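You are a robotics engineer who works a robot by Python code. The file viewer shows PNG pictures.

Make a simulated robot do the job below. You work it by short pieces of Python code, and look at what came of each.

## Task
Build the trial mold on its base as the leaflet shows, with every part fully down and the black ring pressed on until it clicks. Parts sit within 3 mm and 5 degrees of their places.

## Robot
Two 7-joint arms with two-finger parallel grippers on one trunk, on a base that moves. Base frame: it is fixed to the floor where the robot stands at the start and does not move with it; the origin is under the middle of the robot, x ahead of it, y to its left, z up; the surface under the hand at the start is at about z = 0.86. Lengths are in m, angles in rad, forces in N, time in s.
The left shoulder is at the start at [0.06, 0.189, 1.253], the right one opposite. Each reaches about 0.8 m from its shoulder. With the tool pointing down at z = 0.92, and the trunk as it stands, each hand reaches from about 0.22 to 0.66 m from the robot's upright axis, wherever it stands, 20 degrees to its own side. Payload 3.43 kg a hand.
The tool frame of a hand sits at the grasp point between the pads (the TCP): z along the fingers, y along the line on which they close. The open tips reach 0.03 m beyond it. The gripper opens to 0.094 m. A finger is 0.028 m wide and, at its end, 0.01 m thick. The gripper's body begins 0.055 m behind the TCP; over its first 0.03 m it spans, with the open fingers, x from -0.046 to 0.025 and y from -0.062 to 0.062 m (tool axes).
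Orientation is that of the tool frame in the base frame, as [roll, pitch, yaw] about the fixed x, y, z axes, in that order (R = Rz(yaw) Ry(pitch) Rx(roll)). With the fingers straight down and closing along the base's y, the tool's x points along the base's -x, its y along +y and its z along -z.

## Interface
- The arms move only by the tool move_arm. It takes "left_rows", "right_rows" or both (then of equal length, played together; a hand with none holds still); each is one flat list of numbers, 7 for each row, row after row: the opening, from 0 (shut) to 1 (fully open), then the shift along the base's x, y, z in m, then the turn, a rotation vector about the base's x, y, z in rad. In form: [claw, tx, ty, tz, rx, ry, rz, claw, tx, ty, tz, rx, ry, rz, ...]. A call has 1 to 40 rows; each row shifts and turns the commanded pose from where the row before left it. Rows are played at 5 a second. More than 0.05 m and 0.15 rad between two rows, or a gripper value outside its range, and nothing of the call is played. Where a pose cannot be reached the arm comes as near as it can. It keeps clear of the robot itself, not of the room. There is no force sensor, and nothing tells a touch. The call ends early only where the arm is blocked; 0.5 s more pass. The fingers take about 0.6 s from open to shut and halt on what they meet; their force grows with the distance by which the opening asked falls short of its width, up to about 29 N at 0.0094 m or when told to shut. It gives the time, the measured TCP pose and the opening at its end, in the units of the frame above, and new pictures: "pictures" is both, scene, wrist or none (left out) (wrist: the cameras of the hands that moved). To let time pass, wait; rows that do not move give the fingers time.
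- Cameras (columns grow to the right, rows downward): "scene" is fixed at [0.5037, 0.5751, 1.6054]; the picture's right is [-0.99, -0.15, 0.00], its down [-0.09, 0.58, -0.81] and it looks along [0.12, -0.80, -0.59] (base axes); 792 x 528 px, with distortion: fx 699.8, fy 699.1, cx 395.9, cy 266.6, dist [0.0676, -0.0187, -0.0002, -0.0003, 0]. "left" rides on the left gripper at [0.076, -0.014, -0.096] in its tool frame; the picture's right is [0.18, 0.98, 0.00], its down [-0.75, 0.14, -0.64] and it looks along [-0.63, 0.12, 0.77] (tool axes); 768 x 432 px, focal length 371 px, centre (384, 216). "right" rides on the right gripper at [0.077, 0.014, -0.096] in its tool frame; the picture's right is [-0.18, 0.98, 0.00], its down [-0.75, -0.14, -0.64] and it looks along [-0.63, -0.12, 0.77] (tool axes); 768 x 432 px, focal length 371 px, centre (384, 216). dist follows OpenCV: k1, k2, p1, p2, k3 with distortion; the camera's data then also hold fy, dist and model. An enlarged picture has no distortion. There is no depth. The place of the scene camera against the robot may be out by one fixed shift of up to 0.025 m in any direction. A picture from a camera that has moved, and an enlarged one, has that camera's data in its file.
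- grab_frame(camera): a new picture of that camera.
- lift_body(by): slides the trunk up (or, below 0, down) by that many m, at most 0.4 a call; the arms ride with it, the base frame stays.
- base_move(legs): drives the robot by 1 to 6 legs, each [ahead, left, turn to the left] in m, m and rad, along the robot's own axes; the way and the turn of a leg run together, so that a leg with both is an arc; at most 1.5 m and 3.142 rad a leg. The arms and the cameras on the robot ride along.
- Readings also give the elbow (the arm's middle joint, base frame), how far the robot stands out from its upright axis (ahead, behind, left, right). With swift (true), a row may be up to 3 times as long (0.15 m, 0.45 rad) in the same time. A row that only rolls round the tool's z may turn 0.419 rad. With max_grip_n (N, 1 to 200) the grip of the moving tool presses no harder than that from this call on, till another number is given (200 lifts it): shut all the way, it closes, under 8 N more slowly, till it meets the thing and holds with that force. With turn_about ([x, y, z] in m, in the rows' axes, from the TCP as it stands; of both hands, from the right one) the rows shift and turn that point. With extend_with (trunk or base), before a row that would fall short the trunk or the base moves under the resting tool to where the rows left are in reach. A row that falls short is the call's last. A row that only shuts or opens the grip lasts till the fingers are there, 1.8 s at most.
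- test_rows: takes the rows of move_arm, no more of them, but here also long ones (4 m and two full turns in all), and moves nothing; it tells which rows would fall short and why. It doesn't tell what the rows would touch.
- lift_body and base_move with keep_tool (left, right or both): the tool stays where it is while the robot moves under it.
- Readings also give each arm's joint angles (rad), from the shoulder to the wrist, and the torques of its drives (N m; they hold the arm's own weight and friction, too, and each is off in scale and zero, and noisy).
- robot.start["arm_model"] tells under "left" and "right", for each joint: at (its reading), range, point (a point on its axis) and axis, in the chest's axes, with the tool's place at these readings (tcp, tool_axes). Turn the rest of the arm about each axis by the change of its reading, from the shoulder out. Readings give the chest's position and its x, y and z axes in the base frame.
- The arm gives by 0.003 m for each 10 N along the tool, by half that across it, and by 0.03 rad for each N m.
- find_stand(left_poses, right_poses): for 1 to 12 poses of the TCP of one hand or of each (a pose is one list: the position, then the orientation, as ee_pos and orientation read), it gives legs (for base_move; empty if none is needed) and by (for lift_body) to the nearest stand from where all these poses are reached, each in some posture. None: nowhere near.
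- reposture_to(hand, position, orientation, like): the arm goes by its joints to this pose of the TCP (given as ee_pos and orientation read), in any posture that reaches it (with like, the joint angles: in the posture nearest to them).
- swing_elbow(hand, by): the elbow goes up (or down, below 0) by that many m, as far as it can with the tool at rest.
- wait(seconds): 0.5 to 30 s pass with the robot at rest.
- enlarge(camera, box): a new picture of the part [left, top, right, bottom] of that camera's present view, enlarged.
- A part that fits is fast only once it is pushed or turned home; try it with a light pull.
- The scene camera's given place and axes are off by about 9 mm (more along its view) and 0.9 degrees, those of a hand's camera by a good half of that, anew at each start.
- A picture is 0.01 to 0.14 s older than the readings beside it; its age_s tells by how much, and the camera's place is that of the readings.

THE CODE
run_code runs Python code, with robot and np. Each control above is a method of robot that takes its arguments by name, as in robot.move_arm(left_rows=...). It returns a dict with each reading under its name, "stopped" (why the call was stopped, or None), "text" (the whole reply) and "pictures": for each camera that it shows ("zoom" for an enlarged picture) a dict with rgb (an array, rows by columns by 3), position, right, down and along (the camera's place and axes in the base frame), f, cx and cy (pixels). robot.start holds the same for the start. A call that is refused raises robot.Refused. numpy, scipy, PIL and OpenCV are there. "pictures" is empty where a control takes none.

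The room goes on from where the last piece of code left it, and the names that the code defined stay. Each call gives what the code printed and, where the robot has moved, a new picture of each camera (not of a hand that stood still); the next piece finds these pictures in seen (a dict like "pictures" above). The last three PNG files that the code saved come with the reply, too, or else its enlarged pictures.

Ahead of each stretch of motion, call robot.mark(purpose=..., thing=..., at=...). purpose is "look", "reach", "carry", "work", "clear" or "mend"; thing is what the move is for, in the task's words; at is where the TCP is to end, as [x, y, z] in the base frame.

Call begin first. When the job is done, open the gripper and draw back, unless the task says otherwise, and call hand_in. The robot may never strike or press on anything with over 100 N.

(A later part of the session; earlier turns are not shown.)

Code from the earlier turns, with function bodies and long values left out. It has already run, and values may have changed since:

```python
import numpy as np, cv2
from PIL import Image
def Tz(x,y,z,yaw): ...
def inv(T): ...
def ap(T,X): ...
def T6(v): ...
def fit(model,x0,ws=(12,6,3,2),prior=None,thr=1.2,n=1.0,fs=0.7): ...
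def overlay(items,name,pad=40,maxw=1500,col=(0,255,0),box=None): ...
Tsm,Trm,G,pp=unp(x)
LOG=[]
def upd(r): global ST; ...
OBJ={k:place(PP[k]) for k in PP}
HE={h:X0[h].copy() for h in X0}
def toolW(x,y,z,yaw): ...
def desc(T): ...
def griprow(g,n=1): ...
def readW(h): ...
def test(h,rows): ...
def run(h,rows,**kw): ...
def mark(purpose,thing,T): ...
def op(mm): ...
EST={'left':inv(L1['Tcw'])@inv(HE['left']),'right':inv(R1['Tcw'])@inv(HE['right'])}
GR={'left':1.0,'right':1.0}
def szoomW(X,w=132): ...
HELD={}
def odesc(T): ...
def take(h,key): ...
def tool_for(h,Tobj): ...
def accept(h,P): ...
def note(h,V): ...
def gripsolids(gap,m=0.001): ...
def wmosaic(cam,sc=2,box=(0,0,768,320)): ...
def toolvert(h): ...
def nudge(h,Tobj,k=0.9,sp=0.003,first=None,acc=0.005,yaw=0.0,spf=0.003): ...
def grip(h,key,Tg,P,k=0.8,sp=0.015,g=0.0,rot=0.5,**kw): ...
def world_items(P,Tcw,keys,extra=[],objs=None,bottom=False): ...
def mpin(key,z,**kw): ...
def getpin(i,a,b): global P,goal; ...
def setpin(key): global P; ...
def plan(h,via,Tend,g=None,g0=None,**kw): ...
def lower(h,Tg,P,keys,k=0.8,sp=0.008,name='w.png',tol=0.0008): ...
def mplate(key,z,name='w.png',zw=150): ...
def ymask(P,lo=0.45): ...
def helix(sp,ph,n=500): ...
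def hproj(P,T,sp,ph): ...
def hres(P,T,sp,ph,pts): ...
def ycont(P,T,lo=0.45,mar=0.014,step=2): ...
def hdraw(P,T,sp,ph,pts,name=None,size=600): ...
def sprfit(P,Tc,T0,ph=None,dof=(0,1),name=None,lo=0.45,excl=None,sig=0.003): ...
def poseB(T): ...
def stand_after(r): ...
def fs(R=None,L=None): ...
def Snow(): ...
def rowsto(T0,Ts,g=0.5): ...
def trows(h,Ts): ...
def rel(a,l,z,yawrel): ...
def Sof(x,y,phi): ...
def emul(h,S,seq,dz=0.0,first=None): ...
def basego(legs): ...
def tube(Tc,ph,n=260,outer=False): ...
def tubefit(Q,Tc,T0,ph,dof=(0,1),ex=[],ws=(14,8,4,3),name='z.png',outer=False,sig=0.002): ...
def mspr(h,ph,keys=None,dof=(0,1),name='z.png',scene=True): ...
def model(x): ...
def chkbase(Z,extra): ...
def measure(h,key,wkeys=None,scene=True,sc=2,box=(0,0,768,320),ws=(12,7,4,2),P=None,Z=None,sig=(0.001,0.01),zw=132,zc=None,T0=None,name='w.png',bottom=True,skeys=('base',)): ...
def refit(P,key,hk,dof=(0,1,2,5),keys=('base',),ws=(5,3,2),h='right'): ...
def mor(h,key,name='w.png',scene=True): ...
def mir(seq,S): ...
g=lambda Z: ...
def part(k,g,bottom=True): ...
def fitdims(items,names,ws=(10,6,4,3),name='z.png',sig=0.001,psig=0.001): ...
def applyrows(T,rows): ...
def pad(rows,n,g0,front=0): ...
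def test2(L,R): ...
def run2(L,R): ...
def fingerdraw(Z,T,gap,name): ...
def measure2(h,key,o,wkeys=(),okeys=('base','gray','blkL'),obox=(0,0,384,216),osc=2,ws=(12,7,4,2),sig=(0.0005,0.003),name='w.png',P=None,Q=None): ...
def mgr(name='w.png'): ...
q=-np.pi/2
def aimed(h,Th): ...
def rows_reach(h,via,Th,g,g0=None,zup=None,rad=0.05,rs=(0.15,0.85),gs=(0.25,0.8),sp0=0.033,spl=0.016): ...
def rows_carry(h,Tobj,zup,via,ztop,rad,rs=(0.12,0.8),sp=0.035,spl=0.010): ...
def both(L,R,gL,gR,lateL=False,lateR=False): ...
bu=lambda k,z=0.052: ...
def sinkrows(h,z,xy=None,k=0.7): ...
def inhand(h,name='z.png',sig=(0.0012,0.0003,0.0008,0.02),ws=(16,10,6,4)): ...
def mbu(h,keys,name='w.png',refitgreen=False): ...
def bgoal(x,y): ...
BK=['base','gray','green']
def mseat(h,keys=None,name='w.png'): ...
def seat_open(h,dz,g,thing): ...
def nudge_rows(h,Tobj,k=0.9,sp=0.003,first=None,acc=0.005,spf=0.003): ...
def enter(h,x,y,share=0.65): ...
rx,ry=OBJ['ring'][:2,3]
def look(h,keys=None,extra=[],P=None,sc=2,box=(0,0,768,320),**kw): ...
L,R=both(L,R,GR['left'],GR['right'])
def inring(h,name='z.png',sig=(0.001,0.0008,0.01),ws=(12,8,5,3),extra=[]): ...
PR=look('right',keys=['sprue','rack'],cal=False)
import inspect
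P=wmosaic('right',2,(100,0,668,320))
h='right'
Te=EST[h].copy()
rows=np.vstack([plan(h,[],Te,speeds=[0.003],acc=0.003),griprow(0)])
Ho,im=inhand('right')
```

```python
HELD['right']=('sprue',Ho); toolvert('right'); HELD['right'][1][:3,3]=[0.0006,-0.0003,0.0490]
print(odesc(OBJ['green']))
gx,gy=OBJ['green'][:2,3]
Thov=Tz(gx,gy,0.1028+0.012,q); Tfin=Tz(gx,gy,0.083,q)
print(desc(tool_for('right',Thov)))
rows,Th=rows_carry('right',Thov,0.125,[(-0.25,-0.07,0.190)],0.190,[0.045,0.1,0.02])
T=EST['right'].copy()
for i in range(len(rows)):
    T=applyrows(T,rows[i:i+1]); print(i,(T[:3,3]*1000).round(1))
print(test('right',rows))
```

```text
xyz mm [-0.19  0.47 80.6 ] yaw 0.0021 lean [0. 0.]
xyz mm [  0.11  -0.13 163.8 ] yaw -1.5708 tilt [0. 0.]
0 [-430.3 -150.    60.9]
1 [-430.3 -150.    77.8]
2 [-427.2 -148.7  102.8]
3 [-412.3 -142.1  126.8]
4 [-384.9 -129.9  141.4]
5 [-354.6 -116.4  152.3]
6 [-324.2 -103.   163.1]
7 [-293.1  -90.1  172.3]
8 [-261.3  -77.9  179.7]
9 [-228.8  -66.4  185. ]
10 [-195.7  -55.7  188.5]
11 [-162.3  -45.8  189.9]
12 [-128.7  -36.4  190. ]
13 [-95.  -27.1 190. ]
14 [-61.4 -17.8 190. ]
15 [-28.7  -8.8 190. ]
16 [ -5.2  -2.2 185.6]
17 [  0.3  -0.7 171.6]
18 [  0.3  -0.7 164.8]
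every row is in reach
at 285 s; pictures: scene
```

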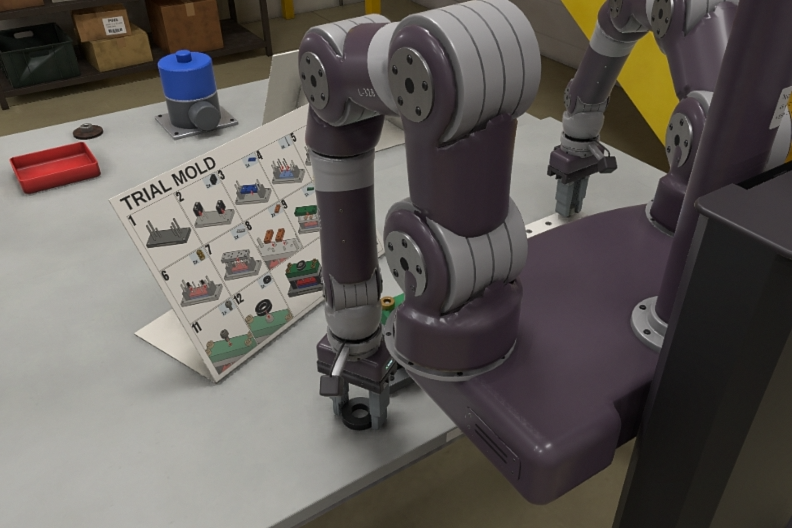

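```python
mark('carry','sprue bush',tool_for('right',Tfin)); run('right',rows); EST['right']=Th.copy()
P=mbu('right',BK)
```

```text
t 289.2 rows 19 gap 0.0 q [-0.716, 0.208, 0.805, 1.716, -0.003, 0.412, 0.714] chest z 1.2544
 est  xyz mm [  0.33  -0.73 164.77] yaw -1.5691 tilt [ 0.0012 -0.0042]
 read xyz mm [  0.51   0.44 167.3 ] yaw -1.5668 tilt [-0.001  -0.0006]
numpy/_core/fromnumeric.py:3860: RuntimeWarning: Mean of empty slice.
  return _methods._mean(a, axis=axis, dtype=dtype,
numpy/_core/_methods.py:144: RuntimeWarning: invalid value encountered in scalar divide
  ret = ret.dtype.type(ret / rcount)
<string>:111: RuntimeWarning: Mean of empty slice.
Traceback (most recent call last):
  File "code155", line 2, in <module>
    P=mbu('right',BK)
  File "code134", line 5, in mbu
    key=HELD[h][0]; Ho,im=inhand(h,None,sig=(0.0005,0.0003,0.0004,0.01),ws=(12,8,5,4)); P=wmosaic(h,2,(0,0,768,320))
                          ~~~~~~^^^^^^^^^^^^^^^^^^^^^^^^^^^^^^^^^^^^^^^^^^^^^^^^^^^^^^
  File "code133", line 12, in inhand
    x,info=fit(model,np.zeros(5),ws=ws,prior=lambda x:x/sg); Ho=H0@T6(np.r_[x,0]); im=overlay(model(x),name,maxw=600)
                                                                                      ~~~~~~~^^^^^^^^^^^^^^^^^^^^^^^^
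ValueError: zero-size array to reduction operation minimum which has no identity
at 289 s; pictures: scene, right, 1343_zoom.png
```

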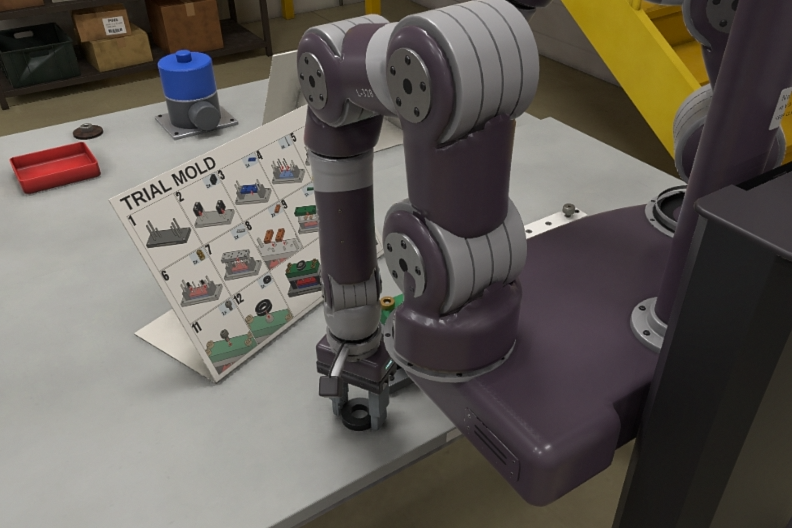

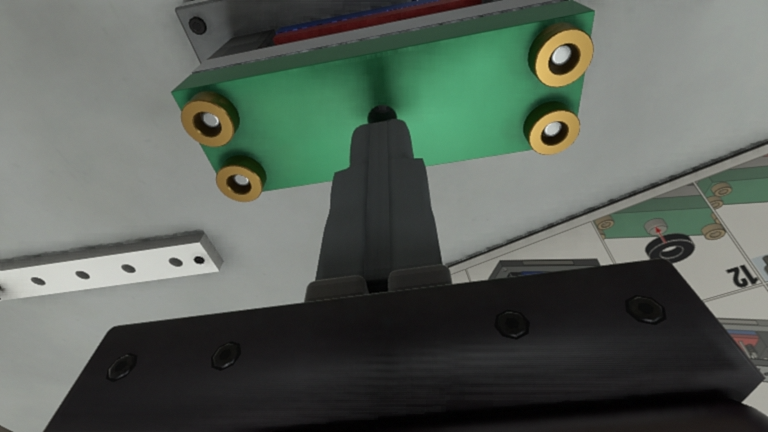

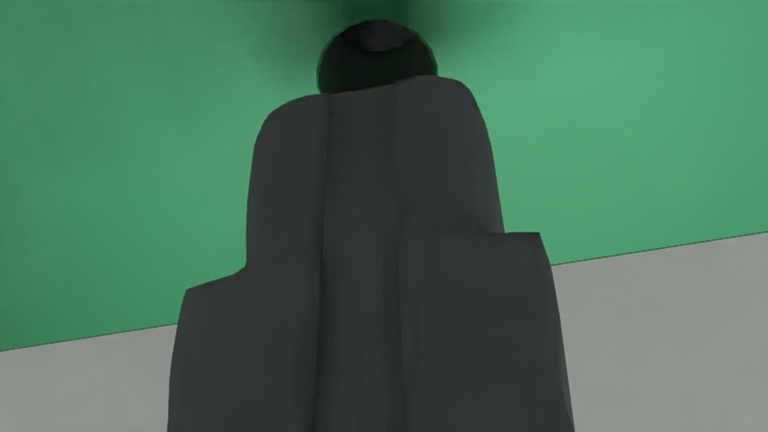

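```python
HELD['right']=None
OBJ['sprue']=Tz(-0.4298,-0.1499,0.004,0)
P=robot.enlarge(camera='scene',box=[530,185,608,237])['pictures']['zoom']; Image.fromarray(P['rgb']).save('a.png')
P=robot.enlarge(camera='right',box=[0,240,128,312])['pictures']['zoom']; Image.fromarray(P['rgb']).save('b.png')
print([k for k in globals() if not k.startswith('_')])
```

```text
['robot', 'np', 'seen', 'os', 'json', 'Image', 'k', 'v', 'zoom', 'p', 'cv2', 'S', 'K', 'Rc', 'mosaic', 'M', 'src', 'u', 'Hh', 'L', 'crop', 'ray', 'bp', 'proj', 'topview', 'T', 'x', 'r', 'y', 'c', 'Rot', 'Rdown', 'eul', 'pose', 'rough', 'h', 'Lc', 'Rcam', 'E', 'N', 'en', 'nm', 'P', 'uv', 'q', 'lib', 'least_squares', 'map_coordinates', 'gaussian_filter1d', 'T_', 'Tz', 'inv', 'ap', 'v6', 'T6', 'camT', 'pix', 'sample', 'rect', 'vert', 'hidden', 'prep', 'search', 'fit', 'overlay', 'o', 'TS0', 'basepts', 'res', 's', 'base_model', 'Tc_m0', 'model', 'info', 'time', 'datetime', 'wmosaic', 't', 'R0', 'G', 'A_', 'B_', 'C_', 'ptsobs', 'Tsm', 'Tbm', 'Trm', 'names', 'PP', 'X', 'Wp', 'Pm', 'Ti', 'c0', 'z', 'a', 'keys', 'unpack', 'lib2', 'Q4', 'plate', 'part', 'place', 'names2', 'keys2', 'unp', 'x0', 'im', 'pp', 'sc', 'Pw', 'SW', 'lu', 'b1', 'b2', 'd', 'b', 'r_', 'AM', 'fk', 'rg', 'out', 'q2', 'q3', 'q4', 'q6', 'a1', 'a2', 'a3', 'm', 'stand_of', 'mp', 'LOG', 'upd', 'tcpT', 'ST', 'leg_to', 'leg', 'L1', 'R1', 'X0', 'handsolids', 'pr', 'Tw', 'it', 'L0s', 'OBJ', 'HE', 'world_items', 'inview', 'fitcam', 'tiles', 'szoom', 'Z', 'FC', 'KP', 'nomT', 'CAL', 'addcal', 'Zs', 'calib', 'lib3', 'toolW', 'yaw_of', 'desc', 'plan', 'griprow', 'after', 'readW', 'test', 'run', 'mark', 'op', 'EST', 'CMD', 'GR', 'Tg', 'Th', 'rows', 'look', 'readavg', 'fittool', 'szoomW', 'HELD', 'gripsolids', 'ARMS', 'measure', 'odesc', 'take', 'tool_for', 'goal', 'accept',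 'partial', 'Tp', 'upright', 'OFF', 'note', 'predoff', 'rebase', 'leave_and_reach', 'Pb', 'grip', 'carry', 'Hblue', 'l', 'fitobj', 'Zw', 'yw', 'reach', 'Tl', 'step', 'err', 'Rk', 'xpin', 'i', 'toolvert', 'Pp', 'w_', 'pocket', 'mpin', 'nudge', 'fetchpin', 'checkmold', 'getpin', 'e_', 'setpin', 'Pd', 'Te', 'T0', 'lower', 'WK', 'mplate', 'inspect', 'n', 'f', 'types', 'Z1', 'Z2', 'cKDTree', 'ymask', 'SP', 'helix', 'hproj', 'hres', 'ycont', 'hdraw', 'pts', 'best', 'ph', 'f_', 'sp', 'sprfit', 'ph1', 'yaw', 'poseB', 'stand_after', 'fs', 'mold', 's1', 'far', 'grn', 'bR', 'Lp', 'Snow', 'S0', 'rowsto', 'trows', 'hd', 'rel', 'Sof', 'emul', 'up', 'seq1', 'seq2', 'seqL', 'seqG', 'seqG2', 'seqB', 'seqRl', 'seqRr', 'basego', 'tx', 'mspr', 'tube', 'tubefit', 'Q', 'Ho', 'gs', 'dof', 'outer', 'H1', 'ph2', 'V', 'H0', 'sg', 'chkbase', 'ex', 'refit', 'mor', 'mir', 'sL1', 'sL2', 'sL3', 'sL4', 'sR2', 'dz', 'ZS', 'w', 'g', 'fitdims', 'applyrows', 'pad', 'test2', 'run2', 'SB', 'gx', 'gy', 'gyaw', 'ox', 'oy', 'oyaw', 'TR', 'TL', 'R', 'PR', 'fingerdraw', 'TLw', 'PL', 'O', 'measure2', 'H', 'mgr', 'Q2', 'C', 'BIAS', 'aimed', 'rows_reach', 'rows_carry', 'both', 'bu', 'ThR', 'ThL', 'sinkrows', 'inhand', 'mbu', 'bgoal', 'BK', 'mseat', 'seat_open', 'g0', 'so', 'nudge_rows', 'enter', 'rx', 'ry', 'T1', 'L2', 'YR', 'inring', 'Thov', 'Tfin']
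at 289 s; pictures: a.png, b.png
```

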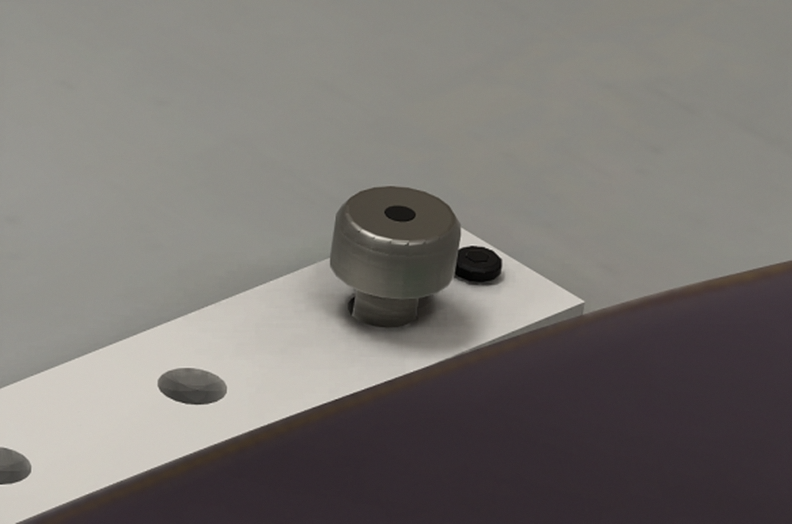

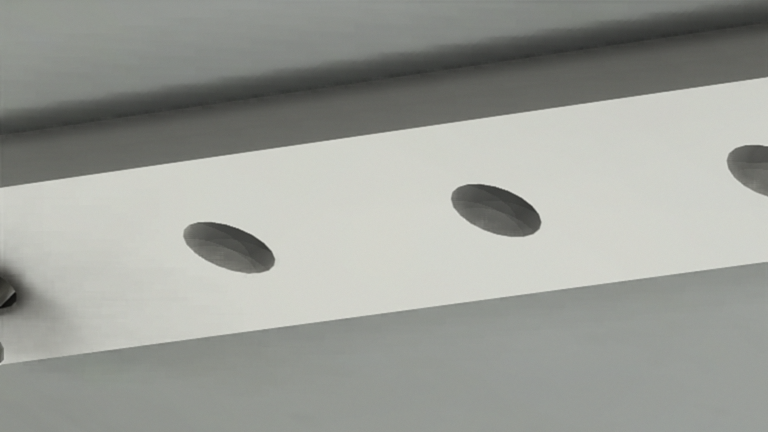

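```python
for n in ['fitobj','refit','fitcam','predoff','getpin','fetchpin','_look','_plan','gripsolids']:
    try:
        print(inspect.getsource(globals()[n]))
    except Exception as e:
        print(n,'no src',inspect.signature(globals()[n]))
print(list(OBJ)); print(odesc(OBJ['rack']))
print(part('rack',G))
print(type(LOG),len(LOG)); print(LOG[-1] if len(str(LOG[-1]))<2000 else str(LOG[-1])[:2000])
```

```text
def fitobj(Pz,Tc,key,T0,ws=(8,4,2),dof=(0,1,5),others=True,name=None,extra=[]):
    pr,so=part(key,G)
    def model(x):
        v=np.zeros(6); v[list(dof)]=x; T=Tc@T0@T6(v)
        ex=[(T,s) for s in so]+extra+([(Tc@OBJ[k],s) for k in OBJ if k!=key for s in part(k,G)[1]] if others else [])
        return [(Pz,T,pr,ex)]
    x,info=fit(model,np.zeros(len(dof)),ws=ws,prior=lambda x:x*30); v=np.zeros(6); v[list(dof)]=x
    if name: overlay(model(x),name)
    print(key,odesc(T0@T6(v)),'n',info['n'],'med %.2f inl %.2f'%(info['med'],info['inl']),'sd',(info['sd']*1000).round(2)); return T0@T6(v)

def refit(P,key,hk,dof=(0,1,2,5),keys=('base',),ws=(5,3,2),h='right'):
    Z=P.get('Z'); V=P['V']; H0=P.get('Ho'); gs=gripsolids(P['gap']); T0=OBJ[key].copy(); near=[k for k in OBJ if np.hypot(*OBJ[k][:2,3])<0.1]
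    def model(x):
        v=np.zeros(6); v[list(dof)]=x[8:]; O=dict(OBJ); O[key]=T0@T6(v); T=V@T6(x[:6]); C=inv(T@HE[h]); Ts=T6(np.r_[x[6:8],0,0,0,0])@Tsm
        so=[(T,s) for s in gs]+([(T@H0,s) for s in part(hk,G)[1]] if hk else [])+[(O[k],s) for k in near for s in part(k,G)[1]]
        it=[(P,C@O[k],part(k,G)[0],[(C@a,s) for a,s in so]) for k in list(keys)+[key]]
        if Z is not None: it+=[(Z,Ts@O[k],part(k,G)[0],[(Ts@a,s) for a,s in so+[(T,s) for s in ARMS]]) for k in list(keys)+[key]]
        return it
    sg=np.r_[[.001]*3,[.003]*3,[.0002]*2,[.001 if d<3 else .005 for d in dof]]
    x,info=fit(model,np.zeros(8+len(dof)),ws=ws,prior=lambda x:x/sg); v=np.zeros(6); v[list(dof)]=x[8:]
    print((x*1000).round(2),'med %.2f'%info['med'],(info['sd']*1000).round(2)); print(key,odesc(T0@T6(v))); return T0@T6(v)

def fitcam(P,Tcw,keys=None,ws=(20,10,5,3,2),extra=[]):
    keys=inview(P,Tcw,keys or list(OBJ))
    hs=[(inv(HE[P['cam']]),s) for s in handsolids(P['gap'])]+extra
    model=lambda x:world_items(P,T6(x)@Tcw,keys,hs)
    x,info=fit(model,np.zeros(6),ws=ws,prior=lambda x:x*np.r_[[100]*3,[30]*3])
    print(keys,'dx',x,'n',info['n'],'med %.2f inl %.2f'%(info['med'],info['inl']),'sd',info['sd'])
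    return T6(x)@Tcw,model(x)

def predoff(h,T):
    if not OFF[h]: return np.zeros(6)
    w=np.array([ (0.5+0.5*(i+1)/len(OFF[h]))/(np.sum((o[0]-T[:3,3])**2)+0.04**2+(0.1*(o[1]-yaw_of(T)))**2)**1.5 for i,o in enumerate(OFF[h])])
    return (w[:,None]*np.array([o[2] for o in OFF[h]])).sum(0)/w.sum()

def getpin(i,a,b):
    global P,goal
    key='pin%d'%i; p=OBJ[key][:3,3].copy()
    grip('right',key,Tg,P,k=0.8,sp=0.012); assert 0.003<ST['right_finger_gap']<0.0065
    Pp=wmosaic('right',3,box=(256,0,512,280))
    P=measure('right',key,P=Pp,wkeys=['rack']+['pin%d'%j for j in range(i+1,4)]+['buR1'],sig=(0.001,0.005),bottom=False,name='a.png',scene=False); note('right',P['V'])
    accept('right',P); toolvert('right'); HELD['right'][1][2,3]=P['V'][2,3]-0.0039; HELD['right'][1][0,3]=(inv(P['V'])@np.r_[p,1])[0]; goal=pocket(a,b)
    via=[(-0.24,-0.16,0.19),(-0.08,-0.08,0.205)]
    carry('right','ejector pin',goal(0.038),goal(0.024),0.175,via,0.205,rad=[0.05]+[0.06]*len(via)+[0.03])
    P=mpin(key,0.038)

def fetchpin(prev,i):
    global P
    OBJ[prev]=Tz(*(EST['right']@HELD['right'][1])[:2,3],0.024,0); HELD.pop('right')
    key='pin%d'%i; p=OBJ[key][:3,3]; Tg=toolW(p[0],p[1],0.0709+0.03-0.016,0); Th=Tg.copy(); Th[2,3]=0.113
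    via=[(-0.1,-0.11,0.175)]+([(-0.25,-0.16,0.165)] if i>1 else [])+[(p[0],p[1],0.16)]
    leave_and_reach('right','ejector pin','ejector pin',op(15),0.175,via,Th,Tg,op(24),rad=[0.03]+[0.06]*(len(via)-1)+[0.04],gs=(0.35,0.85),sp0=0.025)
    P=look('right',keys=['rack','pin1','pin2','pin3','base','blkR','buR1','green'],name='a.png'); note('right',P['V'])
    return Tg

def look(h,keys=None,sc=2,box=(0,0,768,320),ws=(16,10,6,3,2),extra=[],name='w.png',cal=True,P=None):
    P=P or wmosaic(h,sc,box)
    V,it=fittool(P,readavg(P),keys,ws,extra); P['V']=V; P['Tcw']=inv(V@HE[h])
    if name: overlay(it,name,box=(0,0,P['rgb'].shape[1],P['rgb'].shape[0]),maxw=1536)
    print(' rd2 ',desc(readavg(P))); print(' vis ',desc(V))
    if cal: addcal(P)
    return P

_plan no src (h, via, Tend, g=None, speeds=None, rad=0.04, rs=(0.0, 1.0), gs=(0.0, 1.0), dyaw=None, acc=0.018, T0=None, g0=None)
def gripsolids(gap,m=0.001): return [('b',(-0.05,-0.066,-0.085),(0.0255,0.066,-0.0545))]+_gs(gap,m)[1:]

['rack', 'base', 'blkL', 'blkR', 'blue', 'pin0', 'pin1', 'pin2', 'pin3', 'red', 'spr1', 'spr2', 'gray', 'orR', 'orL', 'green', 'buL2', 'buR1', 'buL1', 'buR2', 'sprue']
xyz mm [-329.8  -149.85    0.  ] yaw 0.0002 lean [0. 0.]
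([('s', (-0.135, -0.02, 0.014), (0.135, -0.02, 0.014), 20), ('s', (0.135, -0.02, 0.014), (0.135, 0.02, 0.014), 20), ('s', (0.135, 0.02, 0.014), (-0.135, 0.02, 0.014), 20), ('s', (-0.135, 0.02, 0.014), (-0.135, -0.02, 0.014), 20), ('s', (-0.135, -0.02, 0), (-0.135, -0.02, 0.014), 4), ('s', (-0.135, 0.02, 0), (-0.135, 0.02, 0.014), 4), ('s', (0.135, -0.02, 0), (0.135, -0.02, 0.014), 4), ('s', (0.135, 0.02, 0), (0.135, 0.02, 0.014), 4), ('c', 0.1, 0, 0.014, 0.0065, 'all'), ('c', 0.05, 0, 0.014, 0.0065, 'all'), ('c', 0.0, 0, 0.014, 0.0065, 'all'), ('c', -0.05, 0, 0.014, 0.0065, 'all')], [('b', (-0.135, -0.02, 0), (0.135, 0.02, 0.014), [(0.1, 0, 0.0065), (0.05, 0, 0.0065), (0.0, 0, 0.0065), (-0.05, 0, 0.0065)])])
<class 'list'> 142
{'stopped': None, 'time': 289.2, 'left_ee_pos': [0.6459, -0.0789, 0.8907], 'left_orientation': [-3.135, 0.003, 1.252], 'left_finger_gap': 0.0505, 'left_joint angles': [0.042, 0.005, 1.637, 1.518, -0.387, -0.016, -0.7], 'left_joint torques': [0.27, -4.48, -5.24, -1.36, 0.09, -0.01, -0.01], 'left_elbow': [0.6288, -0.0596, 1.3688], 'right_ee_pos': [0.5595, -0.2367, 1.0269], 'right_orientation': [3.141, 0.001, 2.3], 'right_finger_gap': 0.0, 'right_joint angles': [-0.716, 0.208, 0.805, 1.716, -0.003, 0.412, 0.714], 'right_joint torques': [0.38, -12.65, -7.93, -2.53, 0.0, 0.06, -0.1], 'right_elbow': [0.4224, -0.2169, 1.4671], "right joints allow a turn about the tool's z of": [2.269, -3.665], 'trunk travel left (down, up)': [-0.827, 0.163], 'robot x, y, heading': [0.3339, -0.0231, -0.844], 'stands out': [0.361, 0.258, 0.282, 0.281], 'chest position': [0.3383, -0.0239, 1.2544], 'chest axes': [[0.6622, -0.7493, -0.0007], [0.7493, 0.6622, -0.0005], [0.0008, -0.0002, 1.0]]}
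at 289 s; pictures: none, as the robot has not moved
```

```python
Z=szoomW([-0.41,-0.15,0.015] if False else ap(Tsm,np.array([[-0.41,-0.15,0.015]]))[0],132)
Image.fromarray(Z['rgb']).save('a.png')
print(Z.keys())
```

```text
dict_keys(['position', 'right', 'down', 'along', 'f', 'cx', 'cy', 'age_s', 'rgb', 'cam'])
at 289 s; pictures: a.png
```

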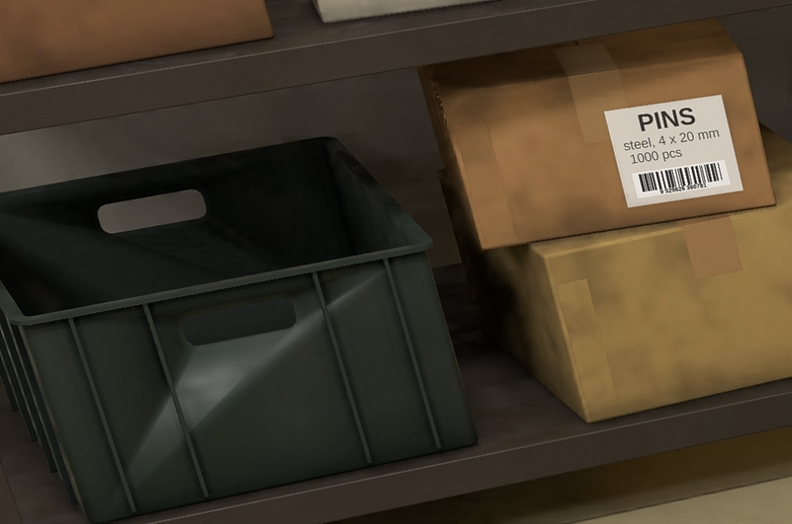

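```python
Z=szoomW([-0.41,-0.15,0.015],132)
pr=[('s',(-0.135,-0.02,0.014),(-0.03,-0.02,0.014),30),('s',(-0.135,0.02,0.014),(-0.135,-0.02,0.014),20),('c',-0.05,0,0.014,0.0065,'all'),('c',0,0,0.014,0.0065,'all')]
prs,sos=part('sprue',G)
def model(x):
    Ts=T6(np.r_[x[:2],0,0,0,0])@Tsm; O=OBJ['sprue']@T6(np.r_[x[2:7],0])
    ex=[(Ts@O,s) for s in sos]
    return [(Z,Ts@OBJ['rack'],pr,ex),(Z,Ts@O,prs[:4]+[('y',0,0,G['zr'],0.011,0.02)],ex)]
sg=np.r_[.002,.002,.001,.001,.002,.08,.08]
x,info=fit(model,np.zeros(7),ws=(10,6,4,3),prior=lambda x:x/sg*0.5); print((x*1000).round(2),info['med'],(info['sd']*1000).round(2))
overlay(model(x),'a.png',maxw=1000)
```

```text
[-0.09  0.13 -0.25  0.6   0.08  6.75 -6.67] 0.10634202198952872 [0.06 0.04 1.37 1.21 1.05 8.41 8.69]
at 289 s; pictures: a.png
```

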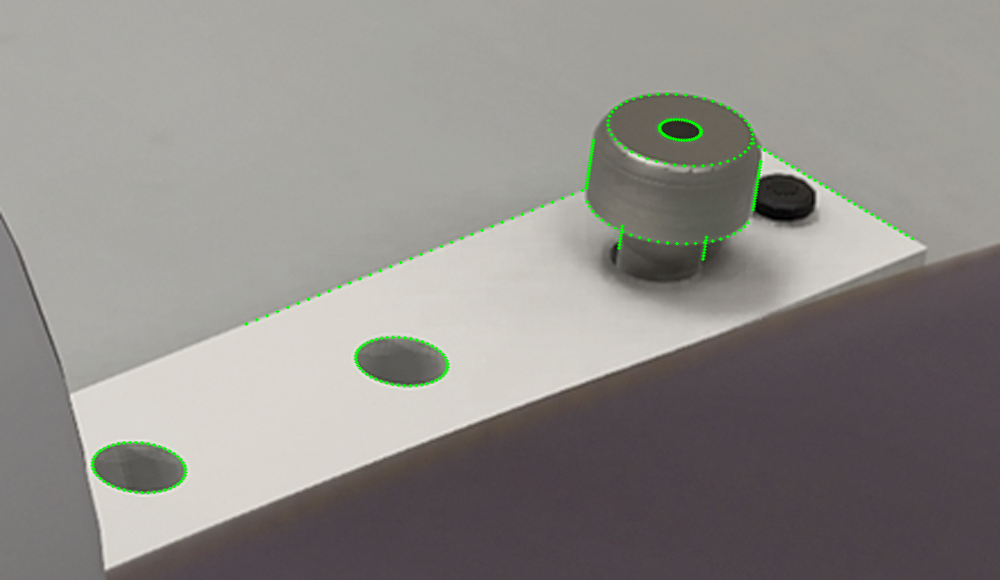

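```python
HELD.pop('right',None)
OBJ['sprue']=Tz(-0.4301,-0.1495,0.004,0)
Tg=toolW(-0.4301,-0.1495,0.0518,q)
rows=rows_reach('right',[(-0.25,-0.07,0.175),0.115],Tg,op(42),zup=0.182,rad=[0.015,0.1,0.04],gs=(0.3,0.75),spl=0.018)
T=EST['right'].copy()
for i in range(len(rows)):
    T=applyrows(T,rows[i:i+1]); print(i,(T[:3,3]*1000).round(1),round(rows[i,0],2))
tx=test('right',rows); print(tx); assert tx.startswith('every row')
mark('mend','sprue bush',Tg); run('right',rows); EST['right']=Tg.copy()
P=look('right',keys=['rack','sprue'],cal=False); note('right',P['V']); accept('right',P)
```

```text
0 [ -1.1  -0.5 174.6] 0.0
1 [-26.3  -7.5 181.3] 0.0
2 [-68.3 -19.2 180.1] 0.0
3 [-111.6  -31.3  178.9] 0.0
4 [-154.9  -43.4  177.7] 0.0
5 [-197.9  -56.2  175. ] 0.09
6 [-240.3  -70.2  169.7] 0.19
7 [-281.8  -85.4  161.6] 0.29
8 [-322.3 -101.7  150.8] 0.38
9 [-361.8 -118.8  138. ] 0.45
10 [-401.  -136.   124.7] 0.45
11 [-425.5 -146.7  102.4] 0.45
12 [-430.9 -149.    79.6] 0.45
13 [-431.1 -149.1   61.4] 0.45
14 [-431.1 -149.1   50.6] 0.45
every row is in reach
t 292.6 rows 15 gap 42.3 q [0.497, 0.885, 0.611, 1.11, 0.002, 0.538, -0.504] chest z 1.255
 est  xyz mm [-431.07 -149.1    50.57] yaw -1.5725 tilt [-0.0008  0.0038]
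 read xyz mm [-430.93 -149.52   52.6 ] yaw -1.5668 tilt [ 0.002  -0.0016]
['rack', 'sprue'] dx [ 0.1 -0.5 -0.2 -1.6  0.4 -0.4] n 177 med 0.34 inl 0.94 sd [0.09 0.05 0.13 1.22 1.71 0.8 ]
 rd2  xyz mm [-429.47 -149.53   51.98] yaw -1.5668 tilt [ 0.0026 -0.0014]
 vis  xyz mm [-429.99 -149.39   52.18] yaw -1.5664 tilt [ 0.0031 -0.003 ]
 off  [ 3.9  1.9  4.3  6.3 -7.6  8.5]
at 293 s; pictures: scene, right, w.png
```

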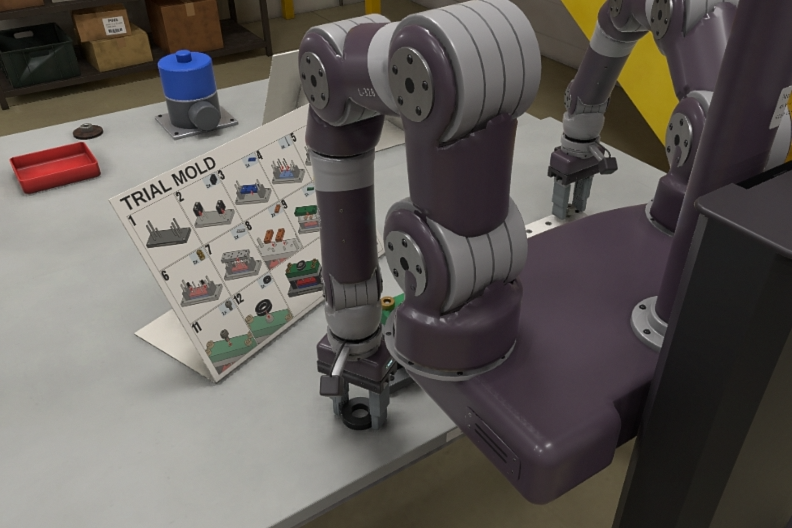

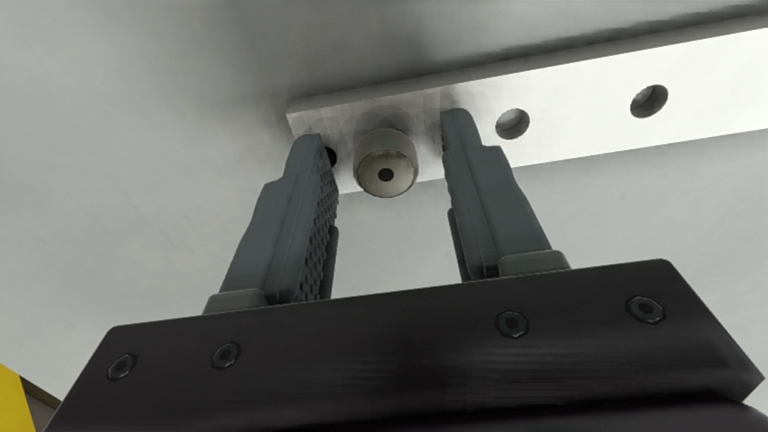

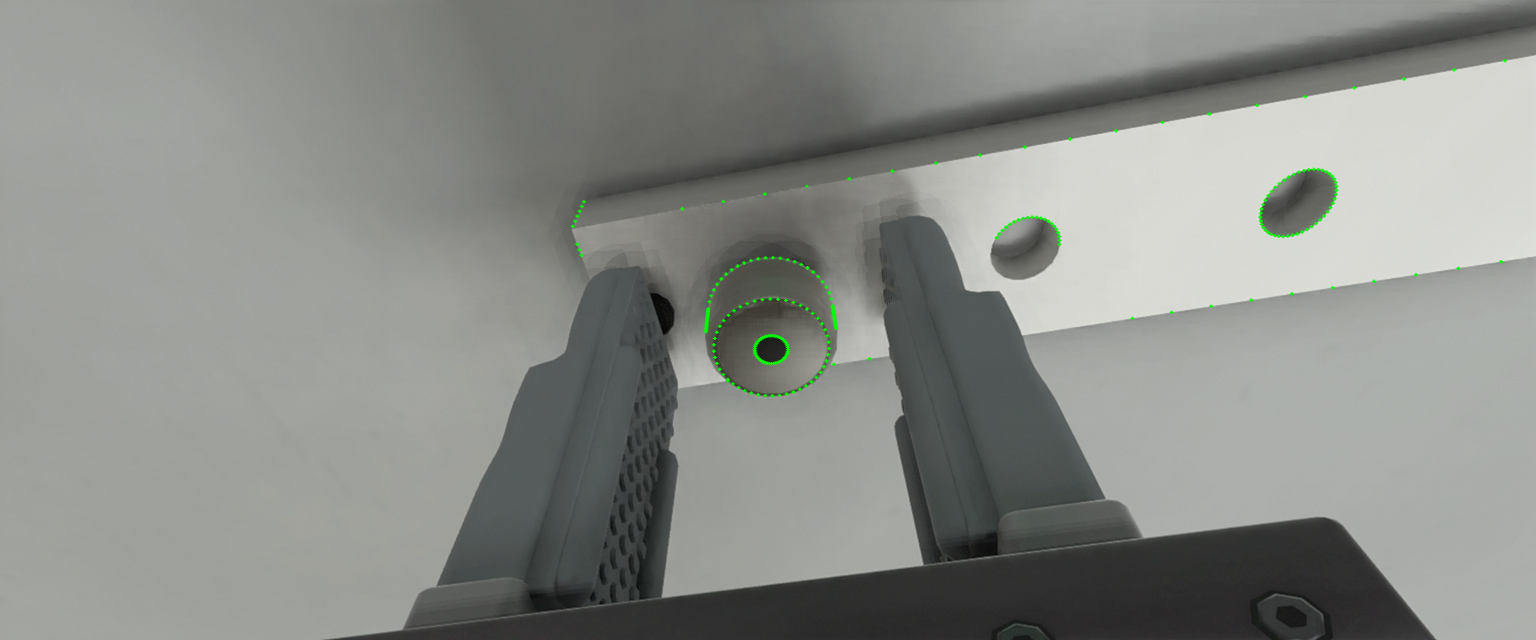

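```python
h='right'
Te=EST[h].copy(); Te[2,3]+=0.016
rows=np.vstack([griprow(0),plan(h,[],Te,g=0,g0=0,speeds=[0.004],acc=0.002)])
print(rows.round(4))
take('right','sprue'); HELD['right'][1][1,3]=0
mark('carry','sprue bush',tool_for('right',Tfin)); run(h,rows,max_grip_n=200)
print(ST['right_joint torques'])
Ho,im=inhand('right')
```

```text
[[0.     0.     0.     0.     0.     0.     0.    ]
 [0.     0.     0.     0.0026 0.     0.     0.    ]
 [0.     0.     0.     0.0036 0.     0.     0.    ]
 [0.     0.     0.     0.0036 0.     0.     0.    ]
 [0.     0.     0.     0.0036 0.     0.     0.    ]
 [0.     0.     0.     0.0026 0.     0.     0.    ]]
t 294.5 rows 6 gap 22.6 q [0.499, 0.836, 0.613, 1.141, 0.002, 0.55, -0.508] chest z 1.255
 est  xyz mm [-429.99 -149.39   68.18] yaw -1.5664 tilt [ 0.0031 -0.003 ]
 read xyz mm [-430.25 -150.26   68.4 ] yaw -1.5668 tilt [-0.002   0.0026]
[-0.35, -20.91, -8.43, -2.58, -0.08, 0.09, -0.08]
right sprue dx [ -0.31  -0.56   0.26 -16.91   4.17] n 74 med 0.46 inl 0.80 sd [0.19 0.18 0.2  4.77 5.92] | foot [-0.82 -0.31 47.91] axis [ 0.02    0.0073 -0.9998]
at 295 s; pictures: scene, right, z.png
```

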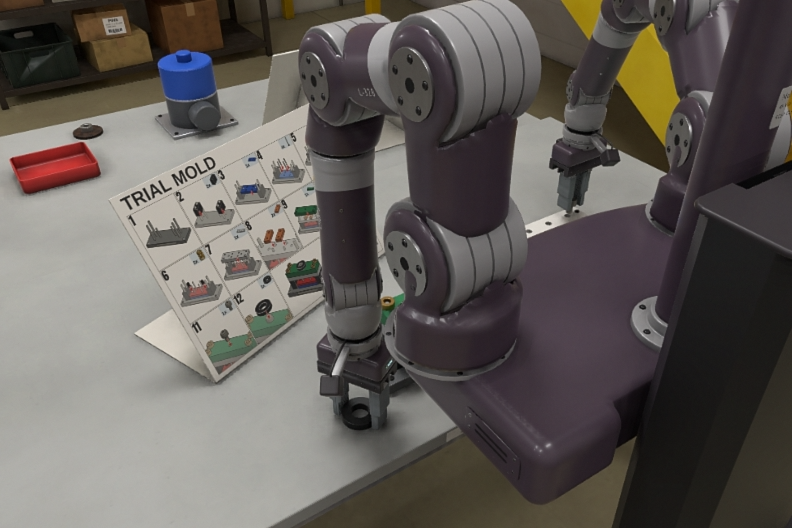

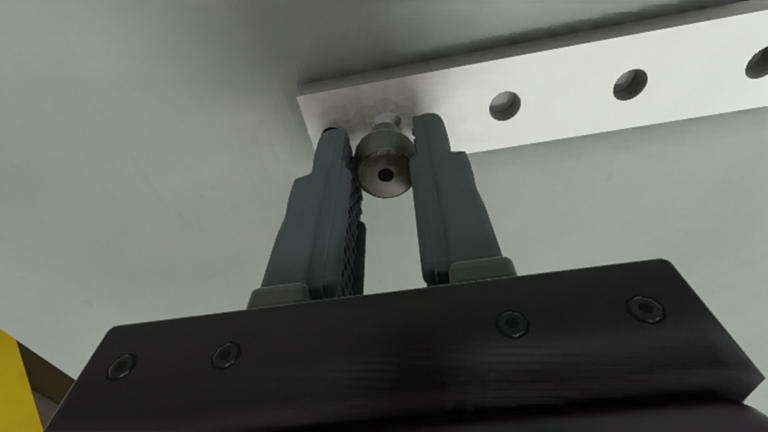

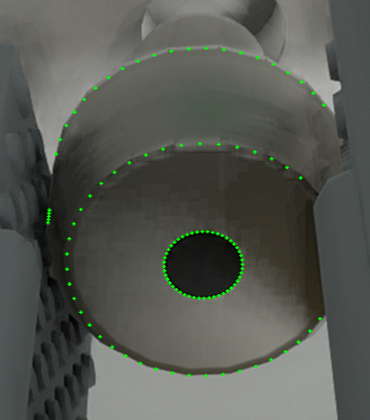

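```python
HELD['right']=('sprue',Ho)
Z=szoomW([-0.43,-0.15,0.03],132); Image.fromarray(Z['rgb']).save('a.png')
G['zbot']=1
h='right'; Q=wmosaic(h,5,(307,90,461,210)); C=inv(HE[h]); gs=gripsolids(Q['gap'],0.0003); H0=Ho
def model(x):
    H=H0@T6(np.r_[x[:5],0]); pr,so=part('sprue',G); pr=pr[:4]+[('c',0,0,x[5],G['zr'],'near'),('y',0,0,G['zr'],x[5]+0.001,0.018)]
    return [(Q,C@H,pr,[(C,s) for s in gs]+[(C@H,s) for s in so[:2]])]
sg=np.r_[.001,.001,.001,.02,.02,.005]
x,info=fit(model,np.zeros(6),ws=(12,8,5,4),prior=lambda x:x/sg); print((x*1000).round(2),info['med'],info['inl'],(info['sd']*1000).round(2))
overlay(model(x),'z.png',box=(0,0,770,600),maxw=900); H=H0@T6(np.r_[x[:5],0]); print(H.round(4))
```

```text
[ 0.28  0.93  1.12  6.38 -5.85  1.39] 0.5242532469955719 0.8775510204081632 [0.05 0.13 0.14 3.28 1.74 0.21]
[[-0.0043  0.9999  0.0136  0.0001]
 [ 1.      0.0043  0.0014 -0.    ]
 [ 0.0013  0.0136 -0.9999  0.0468]
 [ 0.      0.      0.      1.    ]]
at 295 s; pictures: a.png, z.png
```

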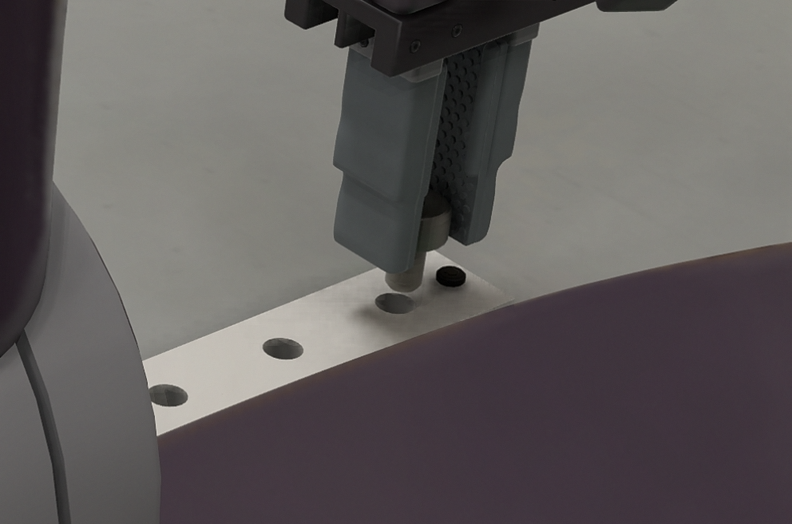

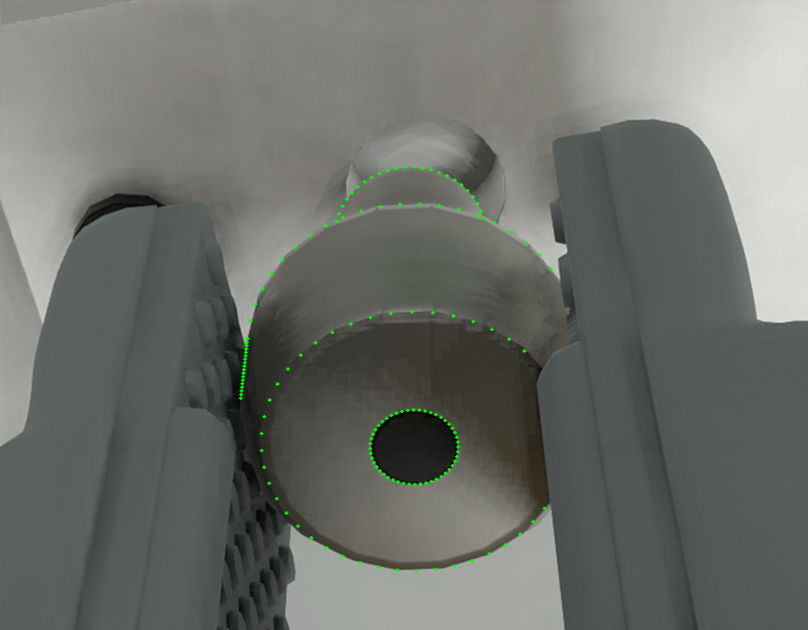

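```python
HELD['right']=('sprue',H); toolvert('right'); HELD['right'][1][:3,3]=[0.0002,0.0,0.0473]
Thov=Tz(gx,gy,0.1028+0.008,q)
rows,Th=rows_carry('right',Thov,0.11,[(-0.25,-0.07,0.182)],0.182,[0.04,0.1,0.02],sp=0.032)
T=EST['right'].copy()
for i in range(len(rows)):
    T=applyrows(T,rows[i:i+1]); print(i,(T[:3,3]*1000).round(1))
tx=test('right',rows); print(tx); assert tx.startswith('every row')
mark('carry','sprue bush',tool_for('right',Tfin)); run('right',rows); EST['right']=Th.copy()
assert ST['right_finger_gap']>0.02
P=mbu('right',BK)
```

```text
0 [-430.  -149.4   75.2]
1 [-427.8 -148.4   92. ]
2 [-414.  -142.3  113. ]
3 [-388.7 -131.2  126.5]
4 [-361.1 -119.   137.6]
5 [-333.5 -106.9  148.6]
6 [-305.5  -95.   158.6]
7 [-276.7  -83.6  166.9]
8 [-247.3  -72.7  173.4]
9 [-217.2  -62.4  178.1]
10 [-186.8  -52.8  181. ]
11 [-156.   -43.8  182. ]
12 [-125.1  -35.2  182. ]
13 [-94.2 -26.6 182. ]
14 [-63.3 -17.9 182. ]
15 [-32.5  -9.3 182. ]
16 [ -7.3  -2.3 179.8]
17 [  0.8  -0.  166.7]
18 [  0.9  -0.  159.7]
every row is in reach
t 299.3 rows 19 gap 22.6 q [-0.716, 0.225, 0.794, 1.723, -0.002, 0.398, 0.712] chest z 1.2524
 est  xyz mm [  0.9   -0.02 159.71] yaw -1.5647 tilt [ 0.0039 -0.0068]
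 read xyz mm [ -0.04   0.27 160.6 ] yaw -1.5668 tilt [-0.002   0.0026]
right sprue dx [ 0.05 -0.01  0.43 -0.49 -9.25] n 99 med 0.46 inl 0.90 sd [0.08 0.05 0.15 1.82 1.79] | foot [ 0.15 -0.01 46.87] axis [ 0.0092  0.0005 -1.    ]
['base', 'gray', 'green'] dx [ 1.6  0.4  0.1  0.7 -3.  -4.4] n 118 med 0.44 inl 0.86 sd [0.1  0.12 0.11 1.03 1.28 0.66]
 rd2  xyz mm [  0.96   0.38 160.2 ] yaw -1.5674 tilt [-0.001   0.0011]
 vis  xyz mm [  1.33   1.97 160.14] yaw -1.5630 tilt [-0.004   0.0018]
 off  [ 4.4  3.9  4.7 -1.5  1.1 10.3]
 part xyz mm [  1.24   1.93 113.26] yaw -1.5630 lean [0.0022 0.0133]
at 299 s; pictures: scene, right, w.png, z.png
```

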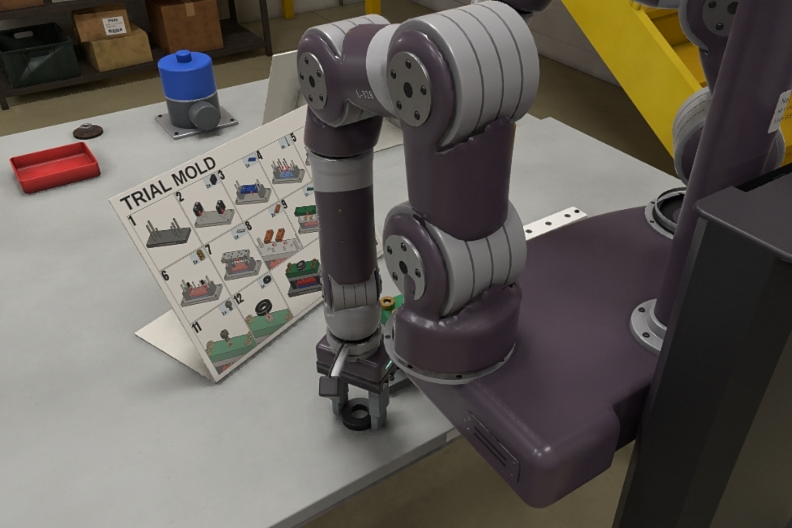

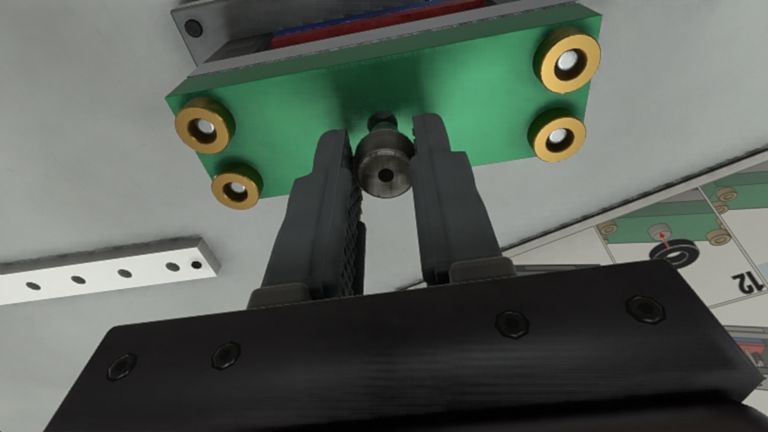

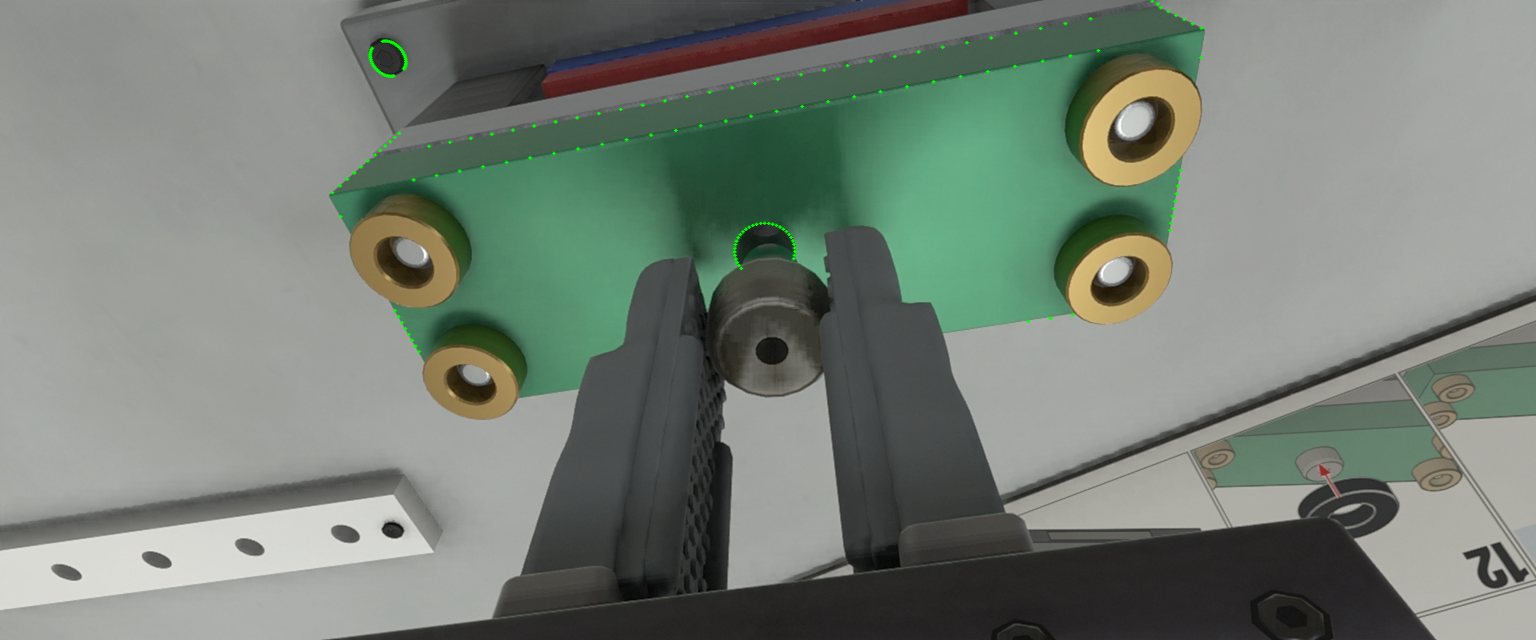

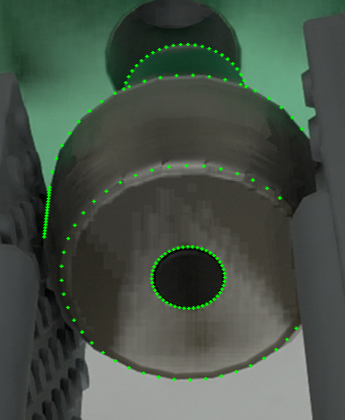

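```python
nudge('right',Tz(gx,gy,0.1025,q),k=0.9,first=0.006)
P=mbu('right',BK)
```

```text
t 300.6 rows 4 gap 22.6 q [-0.712, 0.26, 0.805, 1.702, -0.003, 0.377, 0.71] chest z 1.2525
 est  xyz mm [  0.05   0.65 149.37] yaw -1.5630 tilt [-0.004   0.0018]
 read xyz mm [  0.02  -1.92 149.5 ] yaw -1.5668 tilt [-0.001   0.0036]
right sprue dx [-0.03 -0.03  0.13 -1.21 -1.8 ] n 100 med 0.52 inl 0.86 sd [0.08 0.05 0.16 1.76 1.93] | foot [ 0.18 -0.04 46.74] axis [ 0.011   0.0017 -0.9999]
['base', 'gray', 'green'] dx [ 1.6 -0.3  0.8  0.5 -0.6 -5.3] n 114 med 0.53 inl 0.78 sd [0.09 0.11 0.09 0.96 1.23 0.74]
 rd2  xyz mm [  1.2   -1.83 149.62] yaw -1.5667 tilt [0.     0.0026]
 vis  xyz mm [  0.88  -0.22 148.85] yaw -1.5614 tilt [-0.0006  0.0031]
 off  [ 5.2  3.   4.2  2.   2.3 11.9]
 part xyz mm [  0.7   -0.06 102.1 ] yaw -1.5614 lean [0.0047 0.0116]
at 301 s; pictures: scene, right, w.png, z.png
```

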